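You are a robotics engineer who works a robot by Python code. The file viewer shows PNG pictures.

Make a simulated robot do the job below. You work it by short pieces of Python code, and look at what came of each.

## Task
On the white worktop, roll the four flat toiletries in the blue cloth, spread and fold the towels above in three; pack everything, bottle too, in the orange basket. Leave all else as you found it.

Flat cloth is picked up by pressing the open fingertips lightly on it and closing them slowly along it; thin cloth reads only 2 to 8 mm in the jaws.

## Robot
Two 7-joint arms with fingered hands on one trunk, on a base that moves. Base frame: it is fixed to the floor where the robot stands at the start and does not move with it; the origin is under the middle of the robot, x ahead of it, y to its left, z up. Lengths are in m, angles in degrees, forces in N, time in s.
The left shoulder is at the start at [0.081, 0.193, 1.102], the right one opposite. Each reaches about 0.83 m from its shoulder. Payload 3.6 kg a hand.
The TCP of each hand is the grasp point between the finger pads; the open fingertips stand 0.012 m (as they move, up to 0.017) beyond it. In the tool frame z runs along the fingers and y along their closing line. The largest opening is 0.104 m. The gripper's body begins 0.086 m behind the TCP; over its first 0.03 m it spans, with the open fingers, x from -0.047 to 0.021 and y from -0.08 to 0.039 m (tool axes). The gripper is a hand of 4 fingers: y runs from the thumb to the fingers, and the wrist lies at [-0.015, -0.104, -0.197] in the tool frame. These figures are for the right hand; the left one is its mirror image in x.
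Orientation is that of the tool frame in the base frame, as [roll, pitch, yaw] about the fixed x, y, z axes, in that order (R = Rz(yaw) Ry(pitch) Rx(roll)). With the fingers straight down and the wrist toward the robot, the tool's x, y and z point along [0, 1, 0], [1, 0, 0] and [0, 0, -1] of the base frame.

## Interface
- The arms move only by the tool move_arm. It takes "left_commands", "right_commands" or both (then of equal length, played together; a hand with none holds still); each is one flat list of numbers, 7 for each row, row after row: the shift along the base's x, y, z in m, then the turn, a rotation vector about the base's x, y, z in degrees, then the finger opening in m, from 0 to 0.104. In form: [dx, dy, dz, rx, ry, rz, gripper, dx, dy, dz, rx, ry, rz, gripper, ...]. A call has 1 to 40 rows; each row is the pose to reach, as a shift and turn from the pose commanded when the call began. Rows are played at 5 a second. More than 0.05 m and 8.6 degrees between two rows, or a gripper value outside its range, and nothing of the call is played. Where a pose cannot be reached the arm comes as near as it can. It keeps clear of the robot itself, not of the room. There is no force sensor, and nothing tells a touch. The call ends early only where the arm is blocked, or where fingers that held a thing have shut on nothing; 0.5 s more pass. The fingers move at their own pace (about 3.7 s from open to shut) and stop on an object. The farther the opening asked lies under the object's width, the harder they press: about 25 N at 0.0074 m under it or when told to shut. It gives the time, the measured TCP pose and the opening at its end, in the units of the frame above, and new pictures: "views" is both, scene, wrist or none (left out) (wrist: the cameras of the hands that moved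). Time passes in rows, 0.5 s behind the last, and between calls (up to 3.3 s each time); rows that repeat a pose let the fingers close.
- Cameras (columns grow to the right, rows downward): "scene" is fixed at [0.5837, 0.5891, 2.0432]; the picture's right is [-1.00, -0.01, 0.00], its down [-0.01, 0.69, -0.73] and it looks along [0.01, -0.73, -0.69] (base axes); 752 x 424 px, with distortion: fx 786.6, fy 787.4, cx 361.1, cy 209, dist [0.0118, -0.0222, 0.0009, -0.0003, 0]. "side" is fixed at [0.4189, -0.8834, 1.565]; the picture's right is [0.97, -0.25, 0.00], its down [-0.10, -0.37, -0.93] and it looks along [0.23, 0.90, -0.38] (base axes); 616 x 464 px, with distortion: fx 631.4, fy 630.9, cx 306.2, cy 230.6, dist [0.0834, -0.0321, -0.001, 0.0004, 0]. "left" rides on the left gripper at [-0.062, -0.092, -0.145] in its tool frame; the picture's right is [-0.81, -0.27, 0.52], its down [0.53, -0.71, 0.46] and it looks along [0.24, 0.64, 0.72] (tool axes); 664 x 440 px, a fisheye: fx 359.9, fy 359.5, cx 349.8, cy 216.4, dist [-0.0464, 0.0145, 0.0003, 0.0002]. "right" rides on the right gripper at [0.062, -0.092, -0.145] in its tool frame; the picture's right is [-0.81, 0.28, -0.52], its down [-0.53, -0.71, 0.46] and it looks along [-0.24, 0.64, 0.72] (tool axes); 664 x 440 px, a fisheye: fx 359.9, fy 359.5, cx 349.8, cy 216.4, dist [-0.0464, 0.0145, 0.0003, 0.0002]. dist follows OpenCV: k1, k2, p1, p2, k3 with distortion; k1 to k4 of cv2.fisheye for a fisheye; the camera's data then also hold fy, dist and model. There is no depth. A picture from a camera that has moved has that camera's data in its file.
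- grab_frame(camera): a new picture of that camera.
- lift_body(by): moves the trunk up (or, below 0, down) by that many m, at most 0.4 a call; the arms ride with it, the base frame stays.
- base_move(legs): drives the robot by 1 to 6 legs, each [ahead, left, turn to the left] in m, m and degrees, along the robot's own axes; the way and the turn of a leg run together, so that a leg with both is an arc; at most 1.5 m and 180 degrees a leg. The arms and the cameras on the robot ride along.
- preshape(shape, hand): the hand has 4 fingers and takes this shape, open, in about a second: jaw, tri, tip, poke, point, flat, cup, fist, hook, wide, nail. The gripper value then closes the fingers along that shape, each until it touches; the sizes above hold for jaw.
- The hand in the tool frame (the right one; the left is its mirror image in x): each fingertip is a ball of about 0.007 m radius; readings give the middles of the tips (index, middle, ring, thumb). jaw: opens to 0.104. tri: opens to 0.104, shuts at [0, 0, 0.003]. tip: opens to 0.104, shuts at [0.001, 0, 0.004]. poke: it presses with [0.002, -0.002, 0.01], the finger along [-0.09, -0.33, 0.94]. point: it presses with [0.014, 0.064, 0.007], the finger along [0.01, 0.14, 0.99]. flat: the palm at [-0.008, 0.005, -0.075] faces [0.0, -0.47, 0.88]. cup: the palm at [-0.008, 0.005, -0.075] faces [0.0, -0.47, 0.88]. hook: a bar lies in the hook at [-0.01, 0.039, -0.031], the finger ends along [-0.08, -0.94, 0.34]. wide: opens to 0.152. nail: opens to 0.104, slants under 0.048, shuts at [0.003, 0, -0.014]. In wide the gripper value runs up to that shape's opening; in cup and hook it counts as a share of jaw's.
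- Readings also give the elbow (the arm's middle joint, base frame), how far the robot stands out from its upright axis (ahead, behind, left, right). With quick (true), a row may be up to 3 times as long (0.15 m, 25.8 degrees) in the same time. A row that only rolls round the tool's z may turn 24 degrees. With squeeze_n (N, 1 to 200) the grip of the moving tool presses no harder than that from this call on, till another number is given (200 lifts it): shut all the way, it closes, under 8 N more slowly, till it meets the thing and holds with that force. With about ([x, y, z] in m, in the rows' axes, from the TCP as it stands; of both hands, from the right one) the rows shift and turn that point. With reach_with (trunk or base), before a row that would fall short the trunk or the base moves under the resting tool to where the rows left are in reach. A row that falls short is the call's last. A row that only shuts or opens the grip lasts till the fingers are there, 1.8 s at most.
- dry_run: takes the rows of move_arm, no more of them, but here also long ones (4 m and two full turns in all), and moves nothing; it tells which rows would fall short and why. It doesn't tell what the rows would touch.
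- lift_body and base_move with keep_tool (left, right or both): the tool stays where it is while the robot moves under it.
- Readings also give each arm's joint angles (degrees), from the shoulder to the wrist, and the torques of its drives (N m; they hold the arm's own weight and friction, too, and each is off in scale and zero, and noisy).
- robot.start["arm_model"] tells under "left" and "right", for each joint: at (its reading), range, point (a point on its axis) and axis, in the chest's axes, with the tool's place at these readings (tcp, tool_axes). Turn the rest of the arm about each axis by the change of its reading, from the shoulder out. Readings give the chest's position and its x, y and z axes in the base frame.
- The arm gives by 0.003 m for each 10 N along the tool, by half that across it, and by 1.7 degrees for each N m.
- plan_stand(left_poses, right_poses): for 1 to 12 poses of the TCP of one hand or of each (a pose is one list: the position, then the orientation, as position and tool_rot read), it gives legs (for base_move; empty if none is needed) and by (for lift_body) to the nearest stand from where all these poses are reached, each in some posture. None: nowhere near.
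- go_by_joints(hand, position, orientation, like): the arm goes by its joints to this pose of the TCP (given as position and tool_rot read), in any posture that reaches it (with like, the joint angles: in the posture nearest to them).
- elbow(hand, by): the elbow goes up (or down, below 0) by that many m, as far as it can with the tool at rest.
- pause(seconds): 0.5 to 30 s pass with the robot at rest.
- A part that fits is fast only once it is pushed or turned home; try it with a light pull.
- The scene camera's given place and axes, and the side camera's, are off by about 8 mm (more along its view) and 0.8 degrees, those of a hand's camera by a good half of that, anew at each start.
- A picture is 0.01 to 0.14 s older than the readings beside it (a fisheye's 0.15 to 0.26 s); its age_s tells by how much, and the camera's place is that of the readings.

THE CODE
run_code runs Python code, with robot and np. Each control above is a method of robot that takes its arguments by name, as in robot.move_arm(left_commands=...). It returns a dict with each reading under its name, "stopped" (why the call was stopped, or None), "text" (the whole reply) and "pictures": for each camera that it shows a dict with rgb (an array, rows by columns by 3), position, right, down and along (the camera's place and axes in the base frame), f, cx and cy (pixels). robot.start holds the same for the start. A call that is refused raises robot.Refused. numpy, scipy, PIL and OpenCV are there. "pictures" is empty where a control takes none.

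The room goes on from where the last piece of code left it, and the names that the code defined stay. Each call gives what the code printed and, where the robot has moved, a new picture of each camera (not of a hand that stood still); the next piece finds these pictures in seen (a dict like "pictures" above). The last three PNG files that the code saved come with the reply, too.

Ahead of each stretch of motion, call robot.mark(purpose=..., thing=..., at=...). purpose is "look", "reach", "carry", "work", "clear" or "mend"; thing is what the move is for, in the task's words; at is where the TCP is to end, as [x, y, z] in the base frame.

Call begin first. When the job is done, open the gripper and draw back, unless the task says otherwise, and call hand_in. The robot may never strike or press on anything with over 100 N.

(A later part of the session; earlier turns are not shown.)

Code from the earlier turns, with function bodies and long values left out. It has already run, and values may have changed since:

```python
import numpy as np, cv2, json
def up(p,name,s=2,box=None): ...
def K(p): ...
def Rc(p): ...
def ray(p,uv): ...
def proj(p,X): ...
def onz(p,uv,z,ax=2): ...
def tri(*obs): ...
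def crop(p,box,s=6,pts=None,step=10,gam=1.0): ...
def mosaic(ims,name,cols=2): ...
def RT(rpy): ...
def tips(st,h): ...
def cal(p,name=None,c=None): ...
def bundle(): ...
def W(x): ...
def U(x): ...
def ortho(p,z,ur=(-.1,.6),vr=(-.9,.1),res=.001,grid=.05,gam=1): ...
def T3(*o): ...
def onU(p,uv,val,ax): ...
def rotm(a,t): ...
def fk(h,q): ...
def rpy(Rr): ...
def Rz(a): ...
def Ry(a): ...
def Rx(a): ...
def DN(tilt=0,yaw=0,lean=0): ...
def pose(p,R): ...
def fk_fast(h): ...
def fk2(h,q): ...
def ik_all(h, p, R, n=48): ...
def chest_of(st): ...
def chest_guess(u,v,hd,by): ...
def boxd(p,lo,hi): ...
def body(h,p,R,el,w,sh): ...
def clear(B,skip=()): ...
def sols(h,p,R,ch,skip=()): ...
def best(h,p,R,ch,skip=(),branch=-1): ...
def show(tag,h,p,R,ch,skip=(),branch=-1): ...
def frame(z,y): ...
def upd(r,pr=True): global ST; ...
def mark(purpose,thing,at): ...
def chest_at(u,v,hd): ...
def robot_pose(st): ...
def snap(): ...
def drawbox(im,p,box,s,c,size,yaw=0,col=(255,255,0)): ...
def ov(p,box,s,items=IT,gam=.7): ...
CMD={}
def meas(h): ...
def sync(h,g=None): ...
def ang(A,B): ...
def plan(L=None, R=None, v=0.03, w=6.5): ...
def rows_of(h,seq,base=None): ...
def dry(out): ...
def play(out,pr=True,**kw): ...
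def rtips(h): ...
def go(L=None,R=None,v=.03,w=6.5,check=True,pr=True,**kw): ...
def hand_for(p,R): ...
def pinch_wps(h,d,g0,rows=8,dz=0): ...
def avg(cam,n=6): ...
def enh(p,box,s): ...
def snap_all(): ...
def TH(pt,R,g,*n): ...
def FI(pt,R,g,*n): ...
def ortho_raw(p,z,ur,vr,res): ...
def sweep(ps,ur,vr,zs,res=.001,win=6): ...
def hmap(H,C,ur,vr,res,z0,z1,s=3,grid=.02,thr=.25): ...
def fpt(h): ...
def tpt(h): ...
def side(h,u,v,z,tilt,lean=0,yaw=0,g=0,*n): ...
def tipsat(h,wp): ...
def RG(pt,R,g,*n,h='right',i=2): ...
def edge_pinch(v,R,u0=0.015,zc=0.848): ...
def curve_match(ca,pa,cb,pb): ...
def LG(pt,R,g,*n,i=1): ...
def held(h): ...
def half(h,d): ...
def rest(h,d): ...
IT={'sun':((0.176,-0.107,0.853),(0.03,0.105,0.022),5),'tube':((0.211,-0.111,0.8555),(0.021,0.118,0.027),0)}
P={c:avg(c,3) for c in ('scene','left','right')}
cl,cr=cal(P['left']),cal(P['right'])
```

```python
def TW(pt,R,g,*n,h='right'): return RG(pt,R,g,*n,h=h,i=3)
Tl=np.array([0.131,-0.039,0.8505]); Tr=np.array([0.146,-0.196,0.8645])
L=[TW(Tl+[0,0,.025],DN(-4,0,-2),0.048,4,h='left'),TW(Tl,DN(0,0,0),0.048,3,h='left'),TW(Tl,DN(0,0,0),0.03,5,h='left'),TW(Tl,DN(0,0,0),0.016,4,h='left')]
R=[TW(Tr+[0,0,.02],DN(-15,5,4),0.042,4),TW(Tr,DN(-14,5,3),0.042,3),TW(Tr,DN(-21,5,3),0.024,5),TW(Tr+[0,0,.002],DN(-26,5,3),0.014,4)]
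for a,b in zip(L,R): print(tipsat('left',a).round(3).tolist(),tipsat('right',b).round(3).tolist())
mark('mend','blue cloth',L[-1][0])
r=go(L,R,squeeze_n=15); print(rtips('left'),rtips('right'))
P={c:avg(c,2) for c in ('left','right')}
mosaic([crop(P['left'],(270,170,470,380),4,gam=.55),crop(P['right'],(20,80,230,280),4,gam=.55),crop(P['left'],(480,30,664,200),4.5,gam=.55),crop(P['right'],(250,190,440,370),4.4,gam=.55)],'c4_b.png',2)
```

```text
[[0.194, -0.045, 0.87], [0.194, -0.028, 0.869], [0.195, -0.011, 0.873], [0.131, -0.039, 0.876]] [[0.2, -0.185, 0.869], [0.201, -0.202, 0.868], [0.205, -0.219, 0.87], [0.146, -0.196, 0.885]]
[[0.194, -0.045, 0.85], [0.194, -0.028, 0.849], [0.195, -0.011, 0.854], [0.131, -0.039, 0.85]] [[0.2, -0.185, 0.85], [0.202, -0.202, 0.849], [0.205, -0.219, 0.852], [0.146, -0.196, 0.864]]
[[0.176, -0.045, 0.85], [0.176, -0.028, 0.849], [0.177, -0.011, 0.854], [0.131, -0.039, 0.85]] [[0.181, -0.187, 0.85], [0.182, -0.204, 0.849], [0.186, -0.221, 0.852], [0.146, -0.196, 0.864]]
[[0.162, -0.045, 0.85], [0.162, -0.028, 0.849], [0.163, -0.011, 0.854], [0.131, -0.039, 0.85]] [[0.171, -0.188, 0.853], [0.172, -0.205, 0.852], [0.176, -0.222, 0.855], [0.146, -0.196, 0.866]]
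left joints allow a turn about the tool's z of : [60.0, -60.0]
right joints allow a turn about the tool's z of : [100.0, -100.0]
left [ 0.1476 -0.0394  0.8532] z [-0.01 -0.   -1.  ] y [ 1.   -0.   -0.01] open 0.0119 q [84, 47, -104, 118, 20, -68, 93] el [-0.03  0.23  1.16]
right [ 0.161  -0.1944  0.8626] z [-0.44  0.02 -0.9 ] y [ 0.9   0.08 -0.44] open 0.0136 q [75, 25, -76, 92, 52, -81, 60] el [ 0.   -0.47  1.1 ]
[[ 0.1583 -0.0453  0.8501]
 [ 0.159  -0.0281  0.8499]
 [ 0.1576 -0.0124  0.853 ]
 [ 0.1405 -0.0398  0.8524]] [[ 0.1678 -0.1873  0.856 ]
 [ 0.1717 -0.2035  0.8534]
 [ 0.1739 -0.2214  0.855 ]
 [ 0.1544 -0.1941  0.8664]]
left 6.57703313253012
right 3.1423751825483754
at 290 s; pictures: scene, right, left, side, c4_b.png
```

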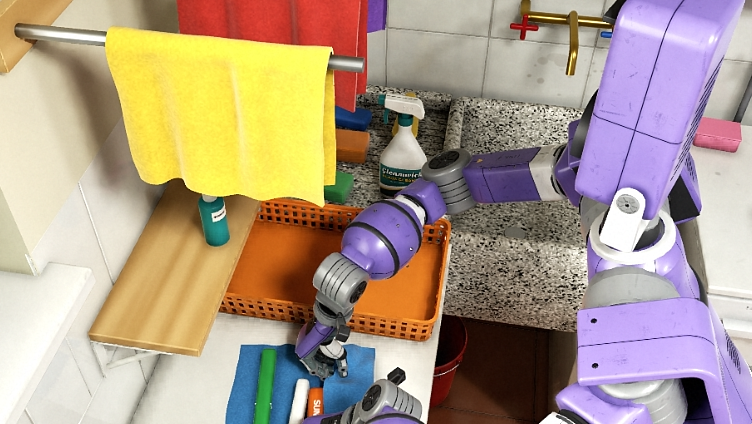

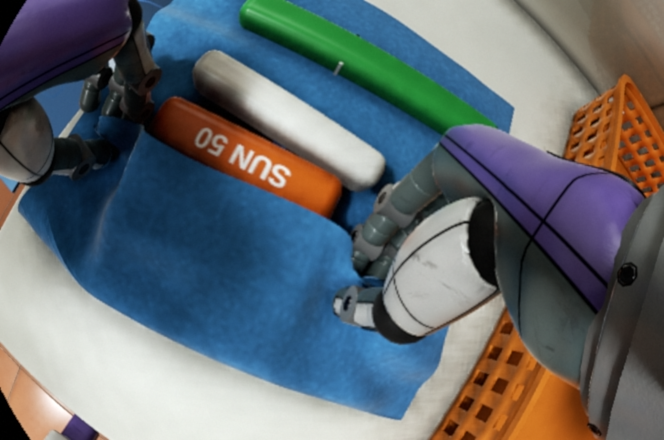

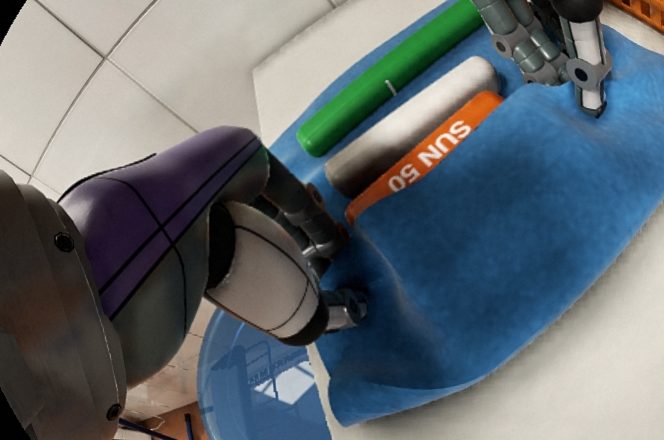

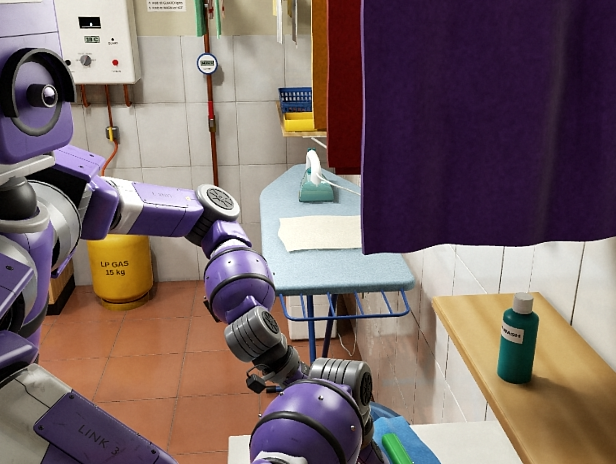

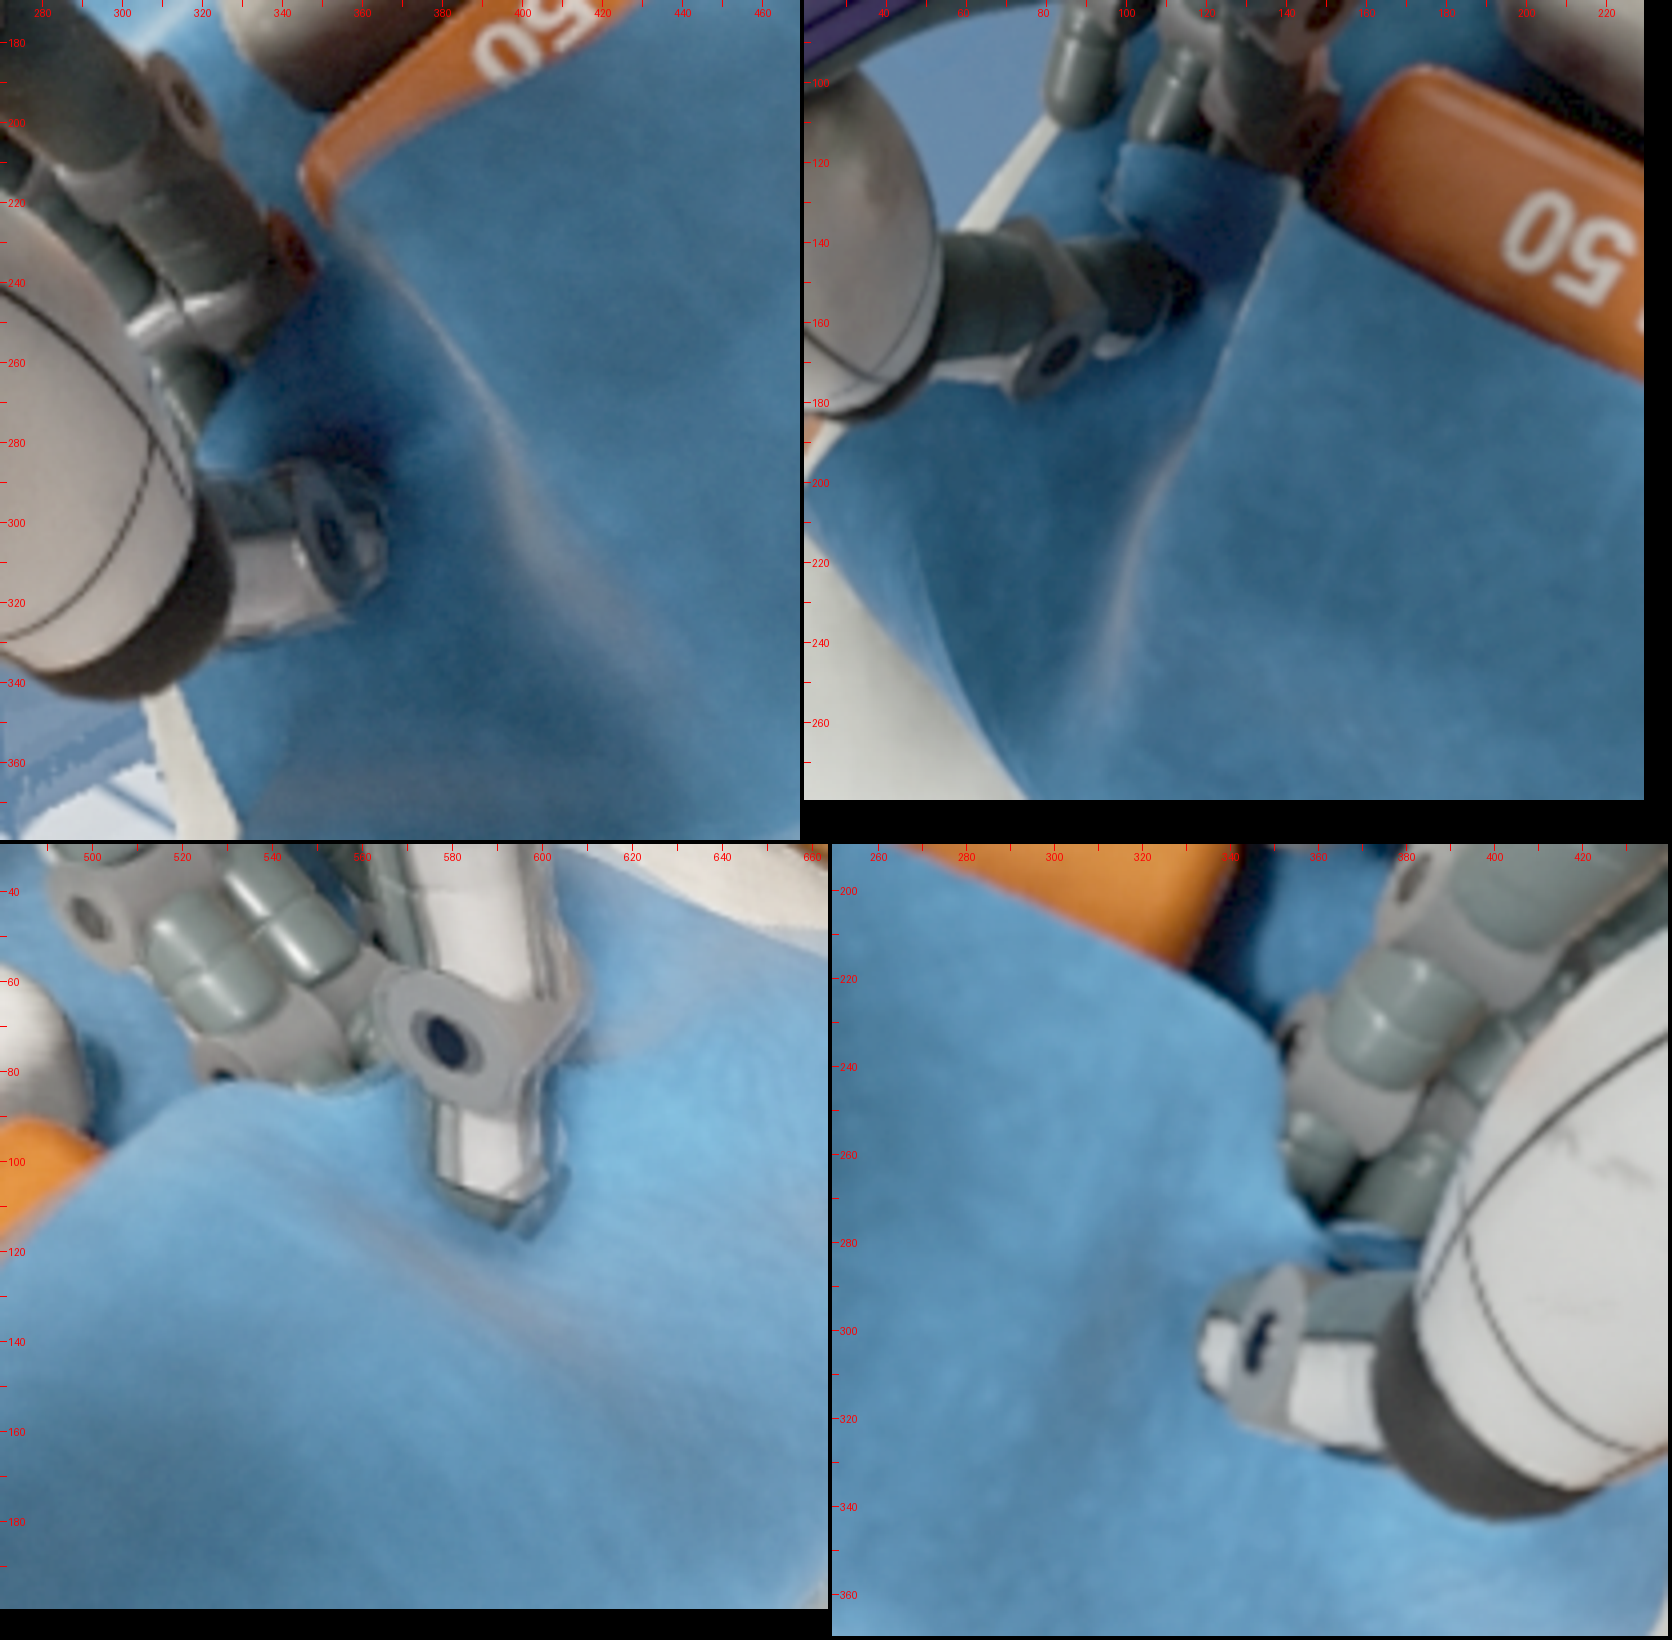

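```python
pl,pr_=CMD['left'][0],CMD['right'][0]
r=go([(pl+[-.002,0,.001],None,0,2),(None,None,0,3)],[(pr_+[-.001,0,.001],None,0,2),(None,None,0,3)],squeeze_n=15); print(held('left'),held('right'))
mark('mend','blue cloth',(0.125,-0.03,0.915))
try:
    r=go([((0.142,-0.035,0.88),DN(5,0,-3),0,3),((0.122,-0.028,0.915),DN(25,-5,-3),0,4)],[((0.156,-0.195,0.888),DN(-15,5,3),0,3),((0.13,-0.197,0.92),DN(10,5,3),0,4)])
except Exception as e:
    print(e); sync('left',0); sync('right',0)
print(held('left'),held('right'))
```

```text
left joints allow a turn about the tool's z of : [60.0, -60.0]
right joints allow a turn about the tool's z of : [100.0, -110.0]
left [ 0.1452 -0.0388  0.8545] z [-0.01 -0.   -1.  ] y [ 1.   -0.   -0.01] open 0.0046 q [84, 47, -104, 118, 20, -68, 93] el [-0.03  0.24  1.16]
right [ 0.1603 -0.1949  0.8638] z [-0.44  0.02 -0.9 ] y [ 0.9   0.08 -0.43] open 0.0064 q [75, 25, -76, 92, 52, -81, 60] el [ 0.   -0.47  1.1 ]
0.0136 0.0158
left joints allow a turn about the tool's z of : [80.0, -60.0]
right joints allow a turn about the tool's z of : [40.0, -70.0]
left [ 0.1221 -0.0281  0.9155] z [ 0.41 -0.09 -0.91] y [ 0.9  -0.08  0.42] open 0.0038 q [76, 59, -108, 135, -21, -72, 103] el [-0.09  0.28  1.15]
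right [ 0.1303 -0.1971  0.9202] z [ 0.17  0.07 -0.98] y [0.98 0.08 0.17] open 0.0009 q [69, 36, -84, 128, 8, -85, 84] el [-0.04 -0.52  1.09]
0.013 0.015
at 294 s; pictures: scene, right, left, side
```

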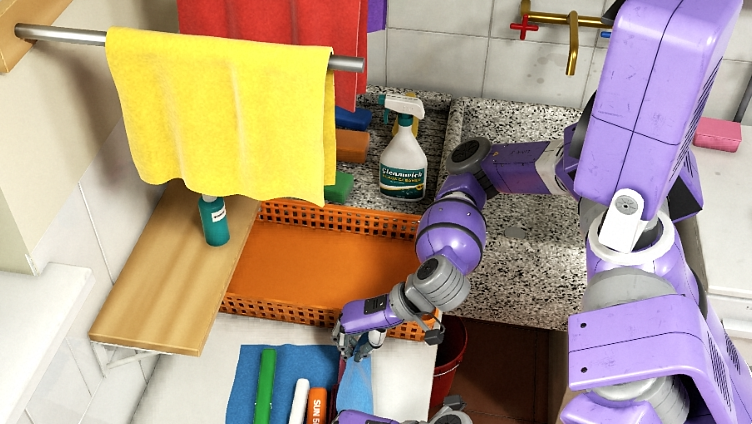

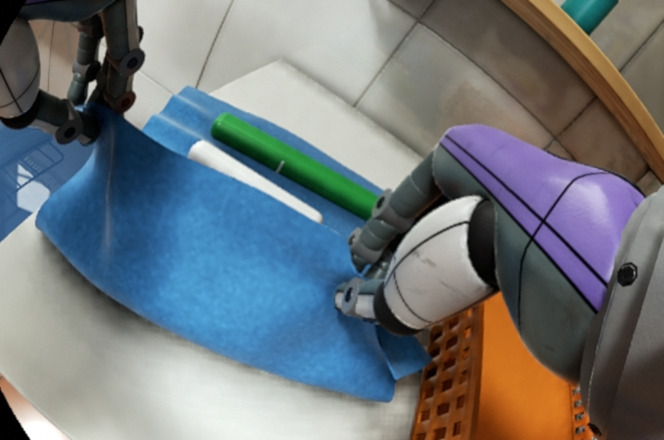

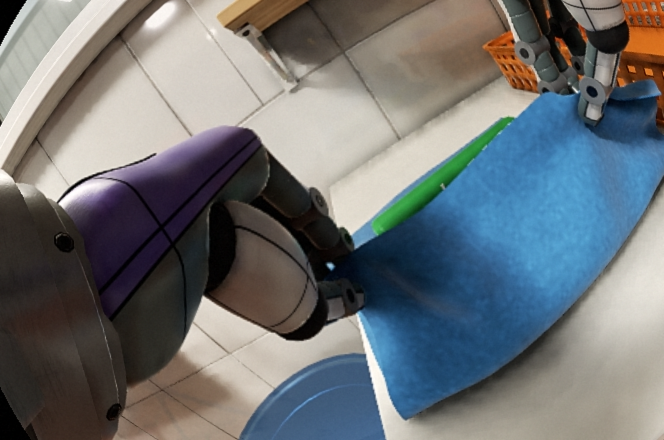

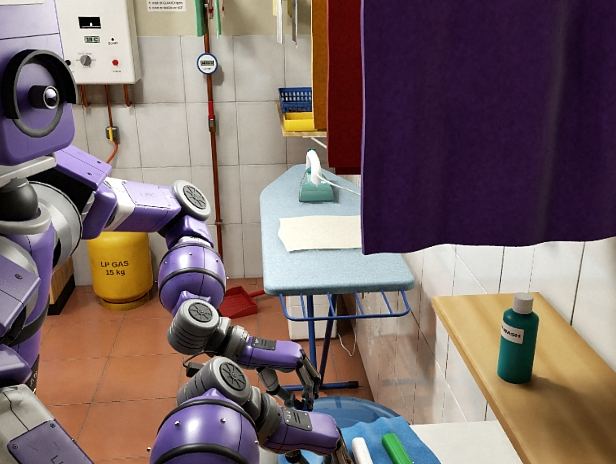

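```python
L=[side('left',0.085,-0.028,0.922,44,3,10,0,3),side('left',0.04,-0.028,0.89,47,1,12,0,3),side('left',0.005,-0.028,0.864,47,0,12,0,3),side('left',-0.013,-0.03,0.853,47,0,12,0,3)]
R=[side('right',0.09,-0.198,0.93,32,3,8,0,3),side('right',0.04,-0.198,0.895,45,1,10,0,3),side('right',0.005,-0.199,0.864,47,0,10,0,3),side('right',-0.015,-0.2,0.852,47,0,10,0,3)]
mark('mend','blue cloth',L[-1][0])
r=go(L,R); print(held('left'),held('right'))
P={c:avg(c,3) for c in ('scene','side','left','right')}
mosaic([ortho(cal(P['scene']),0.845,(-.06,.4),(-.3,.04),.0007,gam=.7),ortho(cal(P['side']),0.845,(-.06,.4),(-.15,.04),.0007,gam=.7)],'c4_c.png',3)
```

```text
left joints allow a turn about the tool's z of : [110.0, -130.0]
right joints allow a turn about the tool's z of : [60.0, -200.0]
left [-0.0127 -0.03    0.8526] z [ 0.71 -0.15 -0.68] y [ 0.67 -0.14  0.73] open 0.0038 q [48, 54, -121, 120, -79, -91, 118] el [-0.15  0.26  1.07]
right [-0.0149 -0.1993  0.8521] z [ 0.72  0.13 -0.68] y [0.67 0.12 0.73] open 0.0003 q [41, 35, -112, 117, -73, -94, 104] el [-0.15 -0.52  1.  ]
0.013 0.0152
scene 1.285731759333601
side 1.2503941819674578
left 1.8263702537422417
right 10.499553897407813
at 297 s; pictures: scene, right, left, side, c4_c.png
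```

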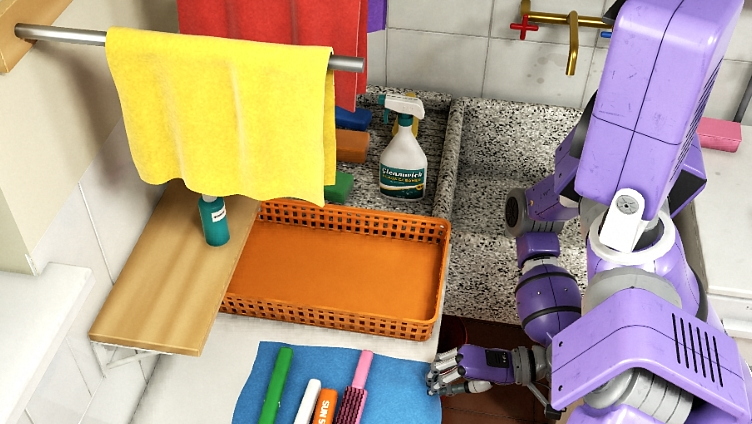

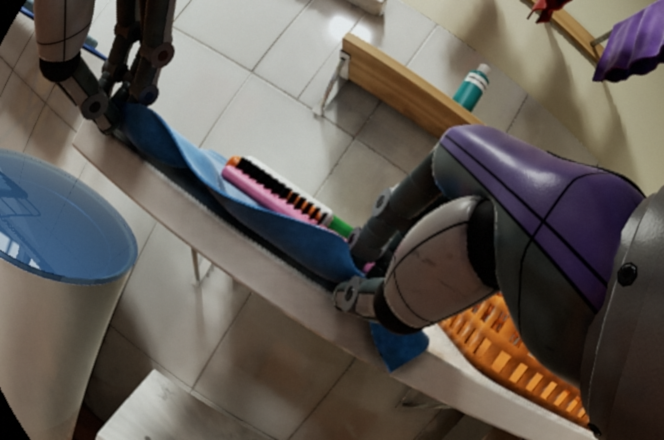

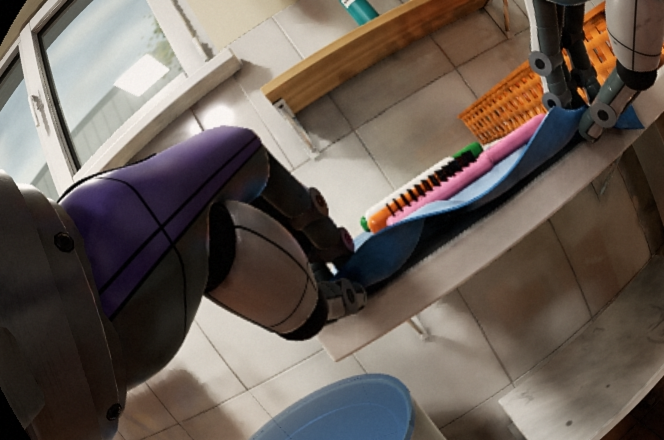

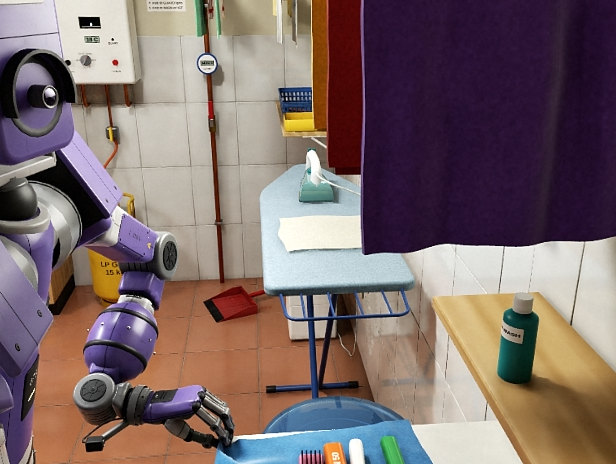

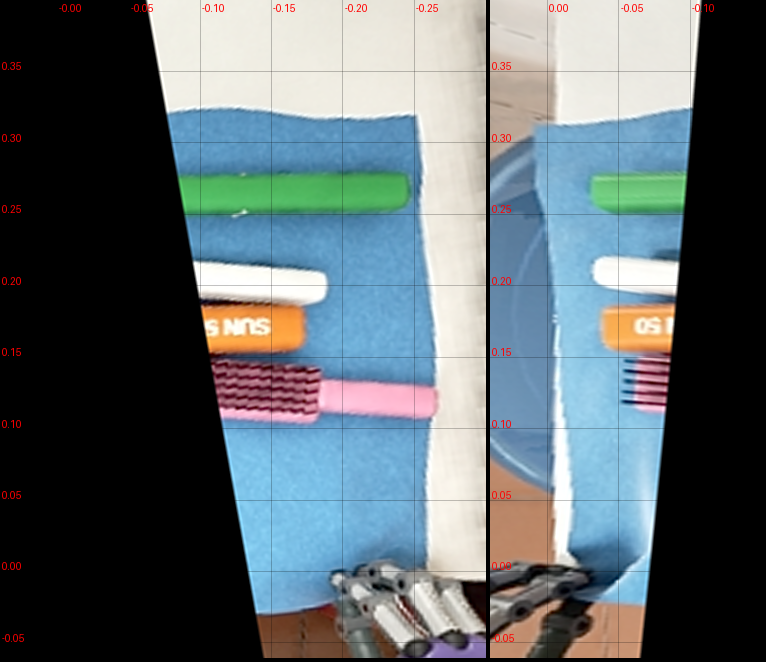

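```python
fr=fpt('right'); RR=CMD['right'][1]
mark('mend','hair brush',(0.127,-0.215,0.90))
R=[FI(fr+[0,0,.002],RR,0.036,6),FI(fr+[-.004,0,.065],DN(40,10,0),0.04,3),((0.07,-0.21,0.92),DN(18,6,0),0.04,4),((0.127,-0.215,0.90),DN(0,0,0),0.04,3)]
r=go([((-0.013,-0.018,0.853),None,0,6)],R)
P={c:avg(c,3) for c in ('scene','side','left','right')}
IT={'sun':((0.170,-0.111,0.853),(0.03,0.105,0.022),0),'tube':((0.202,-0.116,0.8555),(0.021,0.118,0.027),-5),'brush':((0.127,-0.126,0.849),(0.037,0.104,0.014),-3),'handle':((0.122,-0.217,0.849),(0.018,0.08,0.014),-3),'green':((0.265,-0.143,0.853),(0.023,0.187,0.022),0)}
mosaic([ov(P['right'],(90,90,470,400),2.6,IT),ortho(cal(P['right']),0.842,(0.02,.36),(-.3,.04),.0005,gam=.6),ov(P['scene'],(230,335,400,424),5,IT),ov(P['side'],(270,410,430,464),5,IT)],'c4_d.png',2)
```

```text
right hand would fall short: row 8, 9, 10 (row 8: the arm would meet the robot's body; short by 0.02 m and 2.0 degrees; another posture of the arm reaches the last pose; with reach_with the robot looks for a place from which the rows are in reach)
left fingertips at the last pose, as now bent (base frame): [[0.504, -0.021, 0.856], [0.509, -0.004, 0.856], [0.51, 0.012, 0.855], [0.495, -0.012, 0.848]]
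right fingertips at the last pose, as now bent (base frame): [[0.613, -0.226, 0.895], [0.61, -0.242, 0.896], [0.602, -0.258, 0.901], [0.597, -0.228, 0.898]]
Traceback (most recent call last):
  File "code132", line 4, in <module>
    r=go([((-0.013,-0.018,0.853),None,0,6)],R)
  File "code18", line 6, in go
    if 'every row is in reach' not in t: print(t); raise Exception('dry')
                                                   ^^^^^^^^^^^^^^^^^^^^^^
Exception: dry
at 297 s; pictures: scene, side
```

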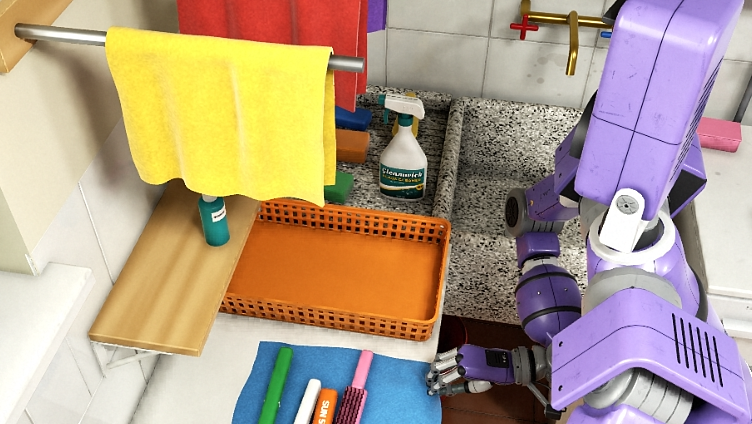

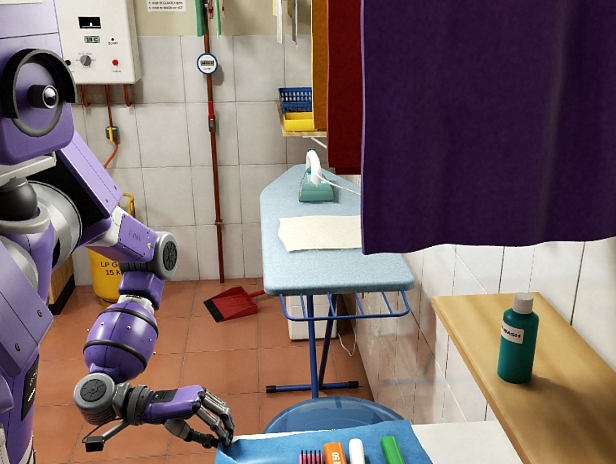

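```python
import inspect
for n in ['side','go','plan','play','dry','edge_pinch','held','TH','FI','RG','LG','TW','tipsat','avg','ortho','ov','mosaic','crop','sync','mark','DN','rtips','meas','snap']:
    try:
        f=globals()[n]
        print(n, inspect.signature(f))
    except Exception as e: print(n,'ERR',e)
for h in ['left','right']:
    print(h, np.round(CMD[h][0],4), CMD[h][2]); print(np.round(rtips(h),4))
ps=avg('scene',3); pd=avg('side',3)
pl=robot.grab_frame(camera='left')['pictures']['left']; pr_=robot.grab_frame(camera='right')['pictures']['right']
print(type(ps), ps.keys() if isinstance(ps,dict) else None)
```

```text
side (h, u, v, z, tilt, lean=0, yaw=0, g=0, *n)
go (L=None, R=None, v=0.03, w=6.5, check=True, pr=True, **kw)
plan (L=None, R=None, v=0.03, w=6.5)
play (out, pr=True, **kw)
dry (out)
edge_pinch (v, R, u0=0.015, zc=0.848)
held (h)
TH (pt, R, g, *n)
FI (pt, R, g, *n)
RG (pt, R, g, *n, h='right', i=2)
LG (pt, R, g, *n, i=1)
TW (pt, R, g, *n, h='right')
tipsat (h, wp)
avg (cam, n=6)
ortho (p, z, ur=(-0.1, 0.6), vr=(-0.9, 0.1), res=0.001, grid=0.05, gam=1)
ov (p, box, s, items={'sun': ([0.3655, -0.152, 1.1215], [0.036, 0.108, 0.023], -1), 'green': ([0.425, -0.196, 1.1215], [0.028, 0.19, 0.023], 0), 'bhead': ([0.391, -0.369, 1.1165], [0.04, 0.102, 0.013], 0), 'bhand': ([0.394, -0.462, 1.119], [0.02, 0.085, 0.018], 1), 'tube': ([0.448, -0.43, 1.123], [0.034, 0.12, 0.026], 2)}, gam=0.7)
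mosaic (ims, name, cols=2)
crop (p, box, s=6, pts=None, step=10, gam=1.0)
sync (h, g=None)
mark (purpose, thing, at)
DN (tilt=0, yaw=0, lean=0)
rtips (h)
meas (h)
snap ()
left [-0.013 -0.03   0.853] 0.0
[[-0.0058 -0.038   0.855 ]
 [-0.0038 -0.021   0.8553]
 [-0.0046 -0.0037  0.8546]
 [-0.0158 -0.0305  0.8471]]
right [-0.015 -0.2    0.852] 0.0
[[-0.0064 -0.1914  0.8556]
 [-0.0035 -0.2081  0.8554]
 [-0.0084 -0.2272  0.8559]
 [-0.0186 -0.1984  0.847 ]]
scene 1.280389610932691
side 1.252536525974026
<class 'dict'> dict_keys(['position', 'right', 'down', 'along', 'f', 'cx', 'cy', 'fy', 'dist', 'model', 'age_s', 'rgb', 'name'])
at 297 s; pictures: none, as the robot has not moved
```

```python
o=ortho(cal(ps),0.85,(-0.08,0.5),(-0.6,0.06),0.0008,gam=1.0)
print(type(o))
mosaic([o],'d1_a.png',1)
from PIL import Image
mosaic([Image.fromarray(pl['rgb']),Image.fromarray(pr_['rgb'])],'d1_b.png',2)
mosaic([Image.fromarray(np.uint8(np.clip(ps['rgb'],0,255))),Image.fromarray(np.uint8(np.clip(pd['rgb'],0,255)))],'d1_c.png',2)
```

```text
<class 'PIL.Image.Image'>
at 297 s; pictures: d1_a.png, d1_b.png, d1_c.png
```

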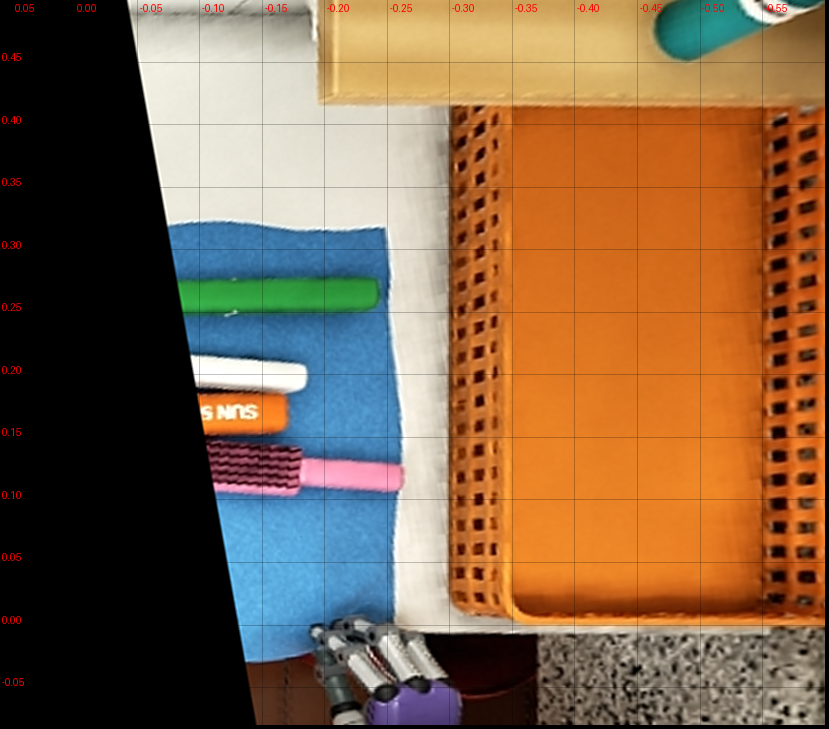

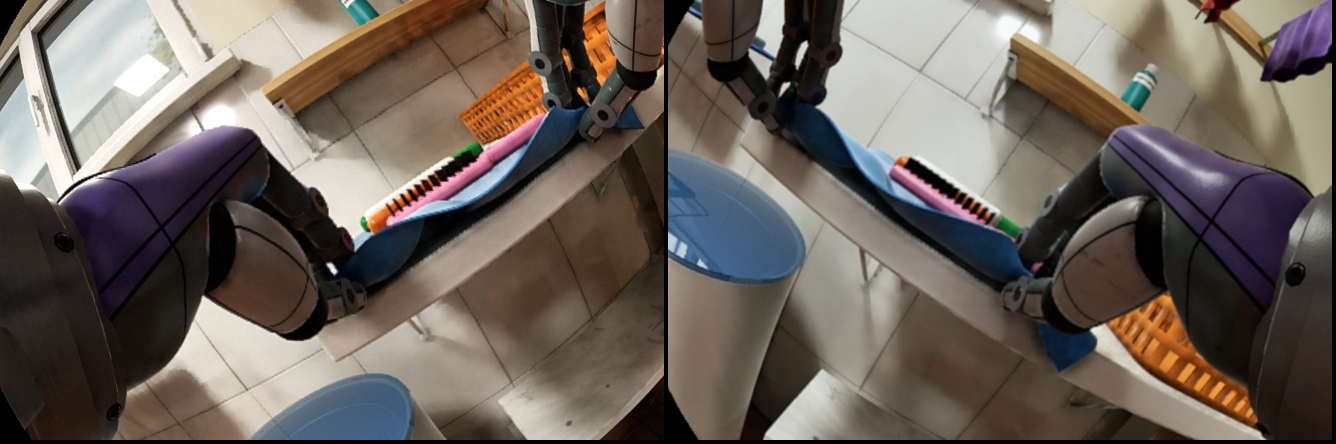

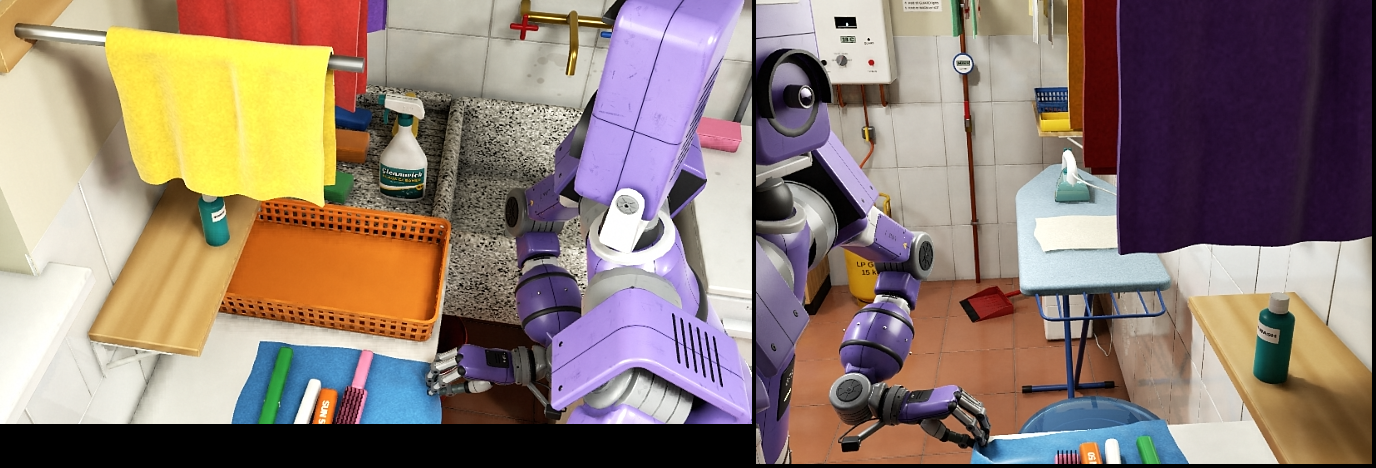

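```python
Rr=[((-0.016,-0.2,0.853),DN(47,10,0),0.035,5),
    ((-0.018,-0.2,0.888),DN(45,14,0),0.04),
    ((0.06,-0.205,0.925),DN(32,10,0),0.04),
    ((0.115,-0.212,0.905),DN(8,0,0),0.04)]
out=plan(None,Rr)
print(dry(out))
```

```text
every row is in reach
right fingertips at the last pose, as now bent (base frame): [[0.602, -0.221, 0.901], [0.599, -0.237, 0.902], [0.591, -0.253, 0.906], [0.586, -0.223, 0.902]]
at 297 s; pictures: scene, side
```

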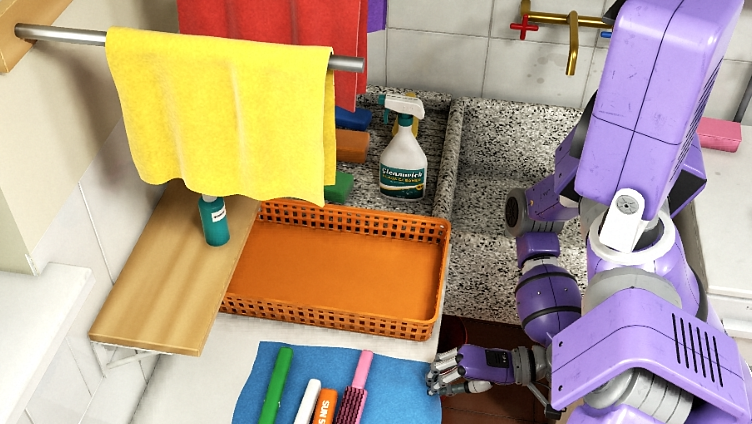

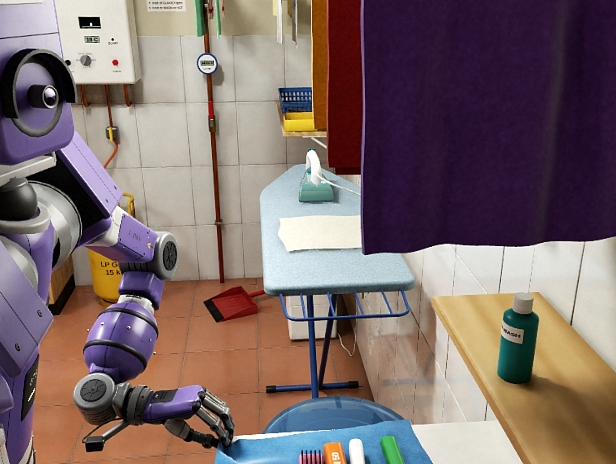

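```python
mark('reach','hairbrush (toiletry)',(0.115,-0.212,0.905))
go(None,Rr)
pr_=robot.grab_frame(camera='right')['pictures']['right']; ps=avg('scene',2)
print(np.round(rtips('right'),4), held('left'))
mosaic([ortho(cal(pr_),0.858,(-0.05,0.35),(-0.32,0.04),0.0007),ortho(cal(ps),0.858,(-0.05,0.35),(-0.32,0.04),0.0007)],'d2_a.png',2)
```

```text
right joints allow a turn about the tool's z of : [30.0, -270.0]
left [-0.0127 -0.0299  0.8529] z [ 0.71 -0.15 -0.68] y [ 0.67 -0.14  0.73] open 0.0038 q [48, 54, -121, 121, -79, -91, 118] el [-0.15  0.26  1.07]
right [ 0.1156 -0.2115  0.9045] z [ 0.14  0.   -0.99] y [0.99 0.   0.14] open 0.04 q [64, 35, -83, 128, 6, -92, 84] el [-0.05 -0.52  1.07]
scene 1.283289634350328
[[ 0.1431 -0.2055  0.904 ]
 [ 0.1429 -0.2229  0.9044]
 [ 0.143  -0.2391  0.9089]
 [ 0.088  -0.211   0.8969]] 0.013
Traceback (most recent call last):
  File "code136", line 5, in <module>
    mosaic([ortho(cal(pr_),0.858,(-0.05,0.35),(-0.32,0.04),0.0007),ortho(cal(ps),0.858,(-0.05,0.35),(-0.32,0.04),0.0007)],'d2_a.png',2)
                  ~~~^^^^^
  File "code5", line 5, in cal
    name=name or p['name']; c=CORR[name] if c is None else c
                 ~^^^^^^^^
KeyError: 'name'
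at 301 s; pictures: scene, right, side
```

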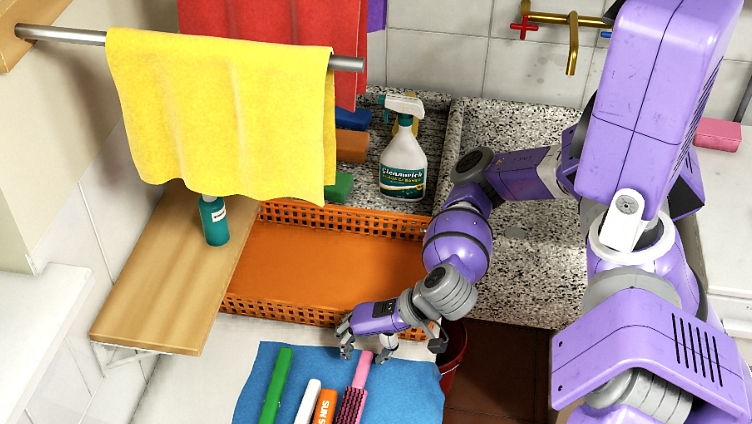

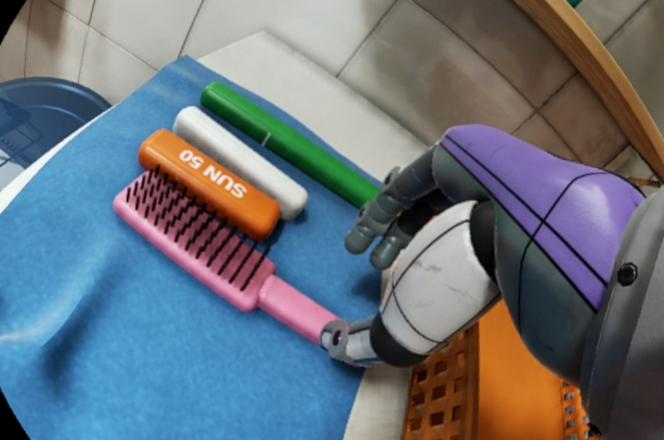

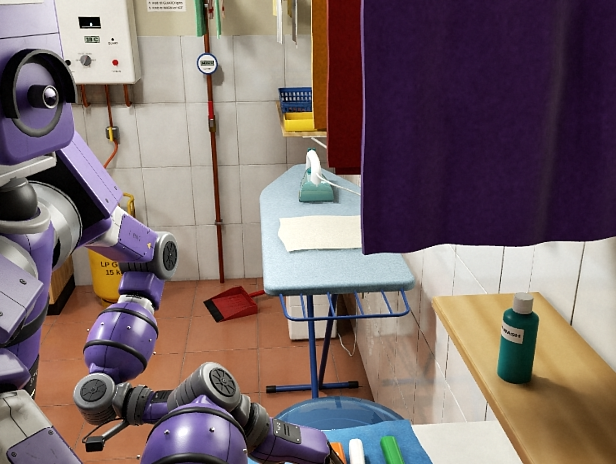

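```python
def G(cam):
    p=robot.grab_frame(camera=cam)['pictures'][cam]; p['name']=cam; return cal(p)
pr_['name']='right'
cr=cal(pr_)
IT={'bhead':([0.127,-0.126,0.8485],[0.04,0.102,0.013],0),'bhand':([0.122,-0.217,0.851],[0.02,0.085,0.018],0),
    'sun':([0.170,-0.111,0.8535],[0.036,0.108,0.023],0),'tube':([0.202,-0.116,0.8555],[0.021,0.117,0.027],0),'green':([0.265,-0.143,0.8535],[0.028,0.19,0.023],0)}
mosaic([ortho(cr,0.858,(0.02,0.35),(-0.30,0.02),0.0005),ortho(cal(ps),0.858,(0.02,0.35),(-0.30,0.02),0.0005)],'d2_a.png',2)
mosaic([ov(cr,(80,40,420,400),3,IT)],'d2_b.png',1)
```

```text
at 301 s; pictures: d2_a.png, d2_b.png
```

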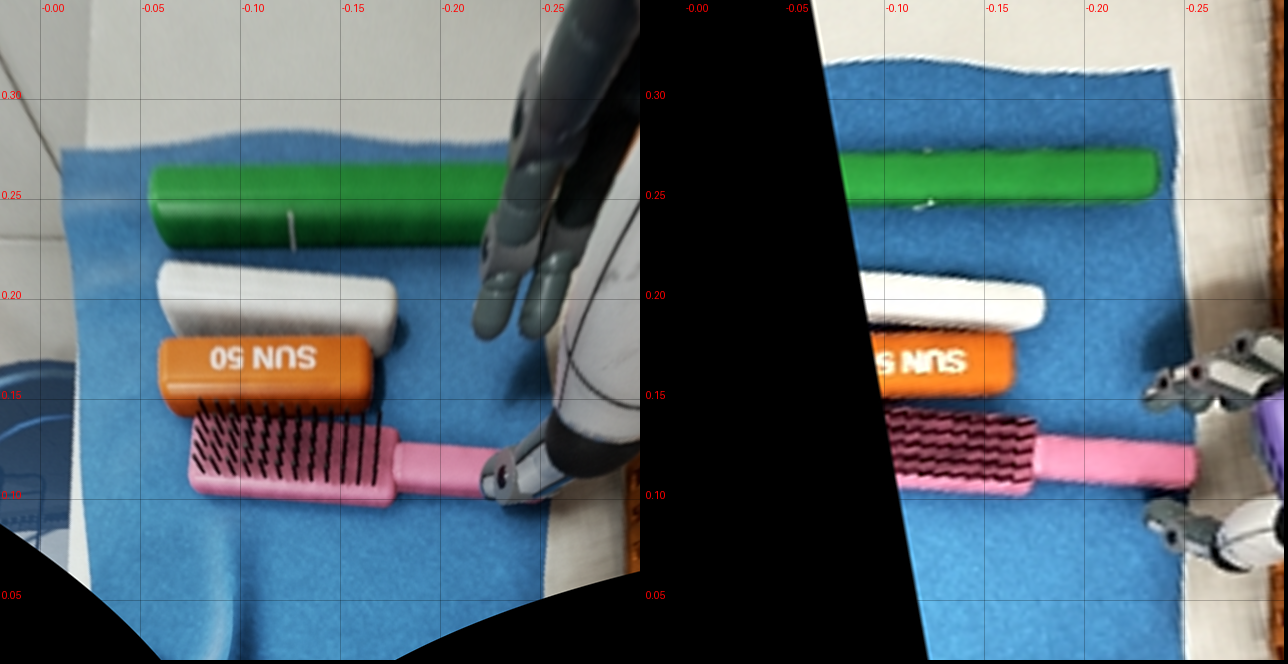

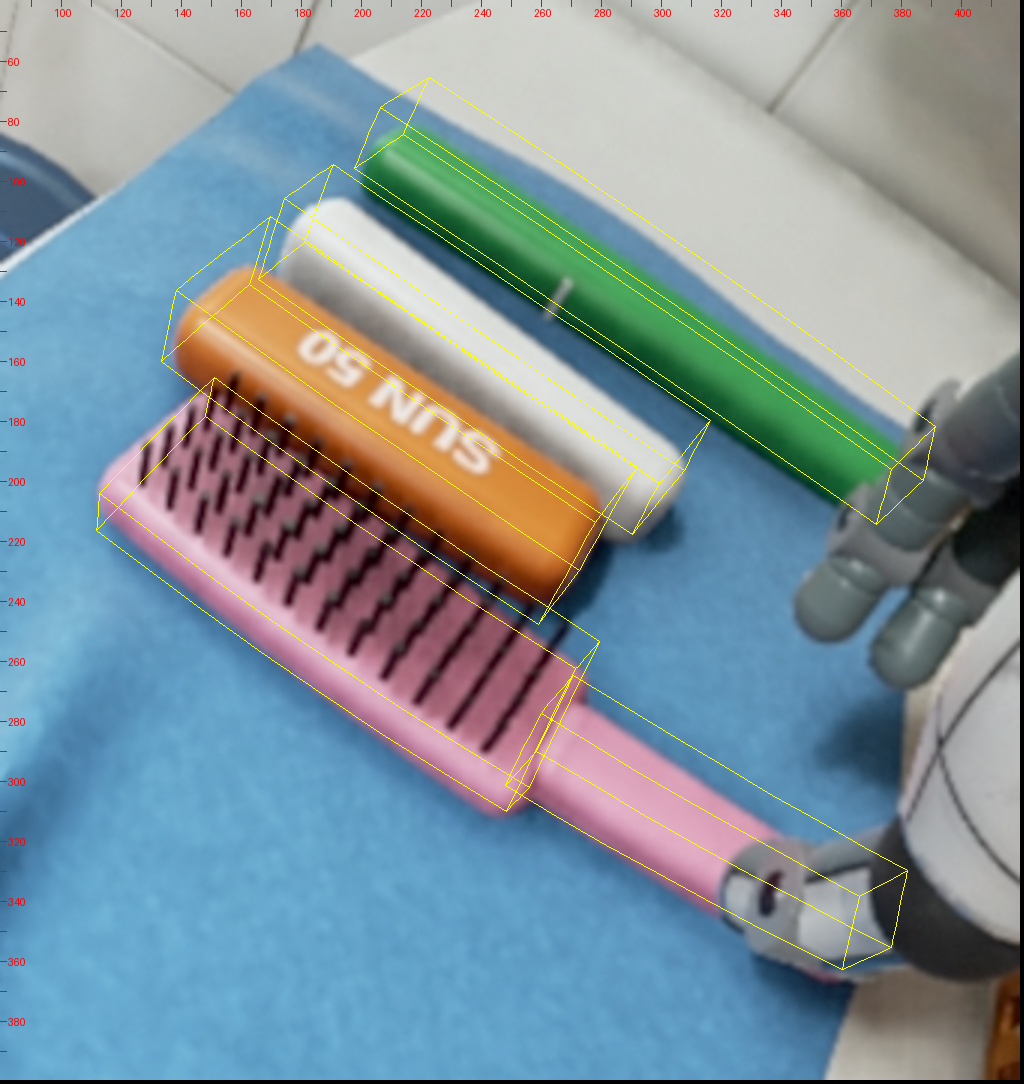

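```python
mark('reach','hairbrush (toiletry)',(0.118,-0.222,0.8555))
Rg=DN(2,-3.5,0)
go(None,[((0.118,-0.222,0.878),Rg,0.04),((0.118,-0.222,0.8555),Rg,0.036,2),((0.118,-0.222,0.8555),Rg,0.0,1)],squeeze_n=12)
print(np.round(rtips('right'),4))
```

```text
right joints allow a turn about the tool's z of : [40.0, -80.0]
left [-0.0129 -0.03    0.8529] z [ 0.71 -0.15 -0.68] y [ 0.67 -0.14  0.73] open 0.0038 q [48, 54, -121, 121, -79, -91, 118] el [-0.15  0.26  1.07]
right [ 0.1186 -0.2224  0.8556] z [ 0.04 -0.01 -1.  ] y [ 1.   -0.06  0.04] open 0.018 q [61, 34, -82, 119, 8, -88, 85] el [-0.06 -0.51  1.06]
[[ 0.133  -0.2174  0.8532]
 [ 0.1304 -0.2342  0.852 ]
 [ 0.1297 -0.2513  0.8563]
 [ 0.1    -0.2205  0.8515]]
at 304 s; pictures: scene, right, side
```

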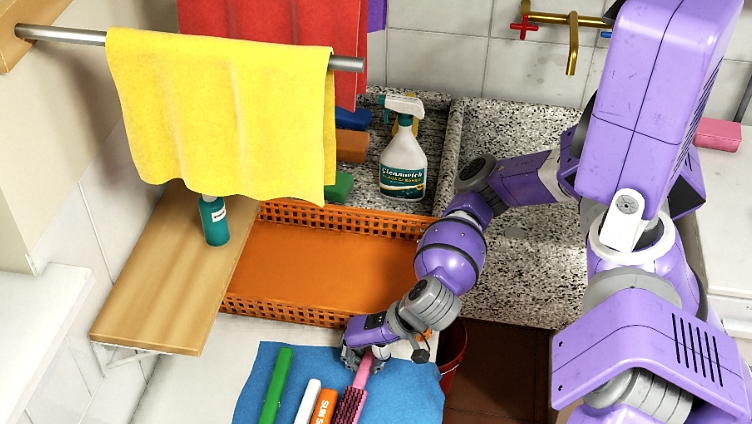

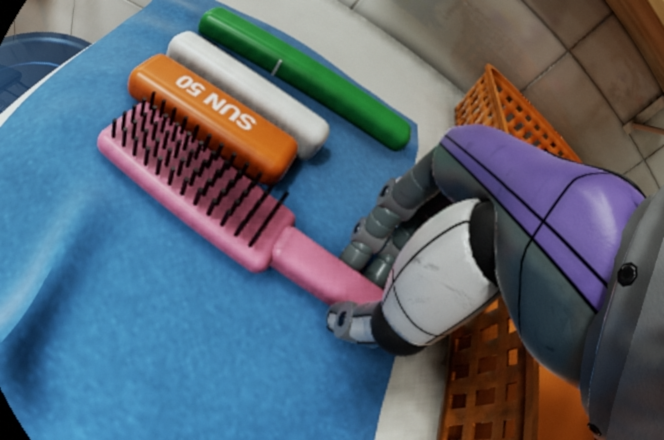

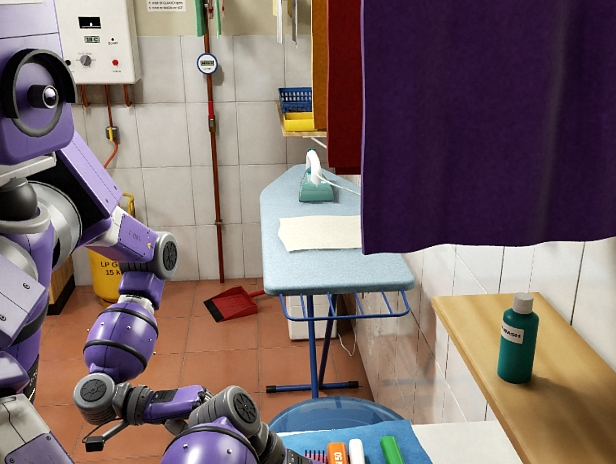

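```python
cr=G('right')
mosaic([ortho(cr,0.855,(0.05,0.30),(-0.28,-0.02),0.0004)],'d3_a.png',1)
```

```text
at 304 s; pictures: d3_a.png
```

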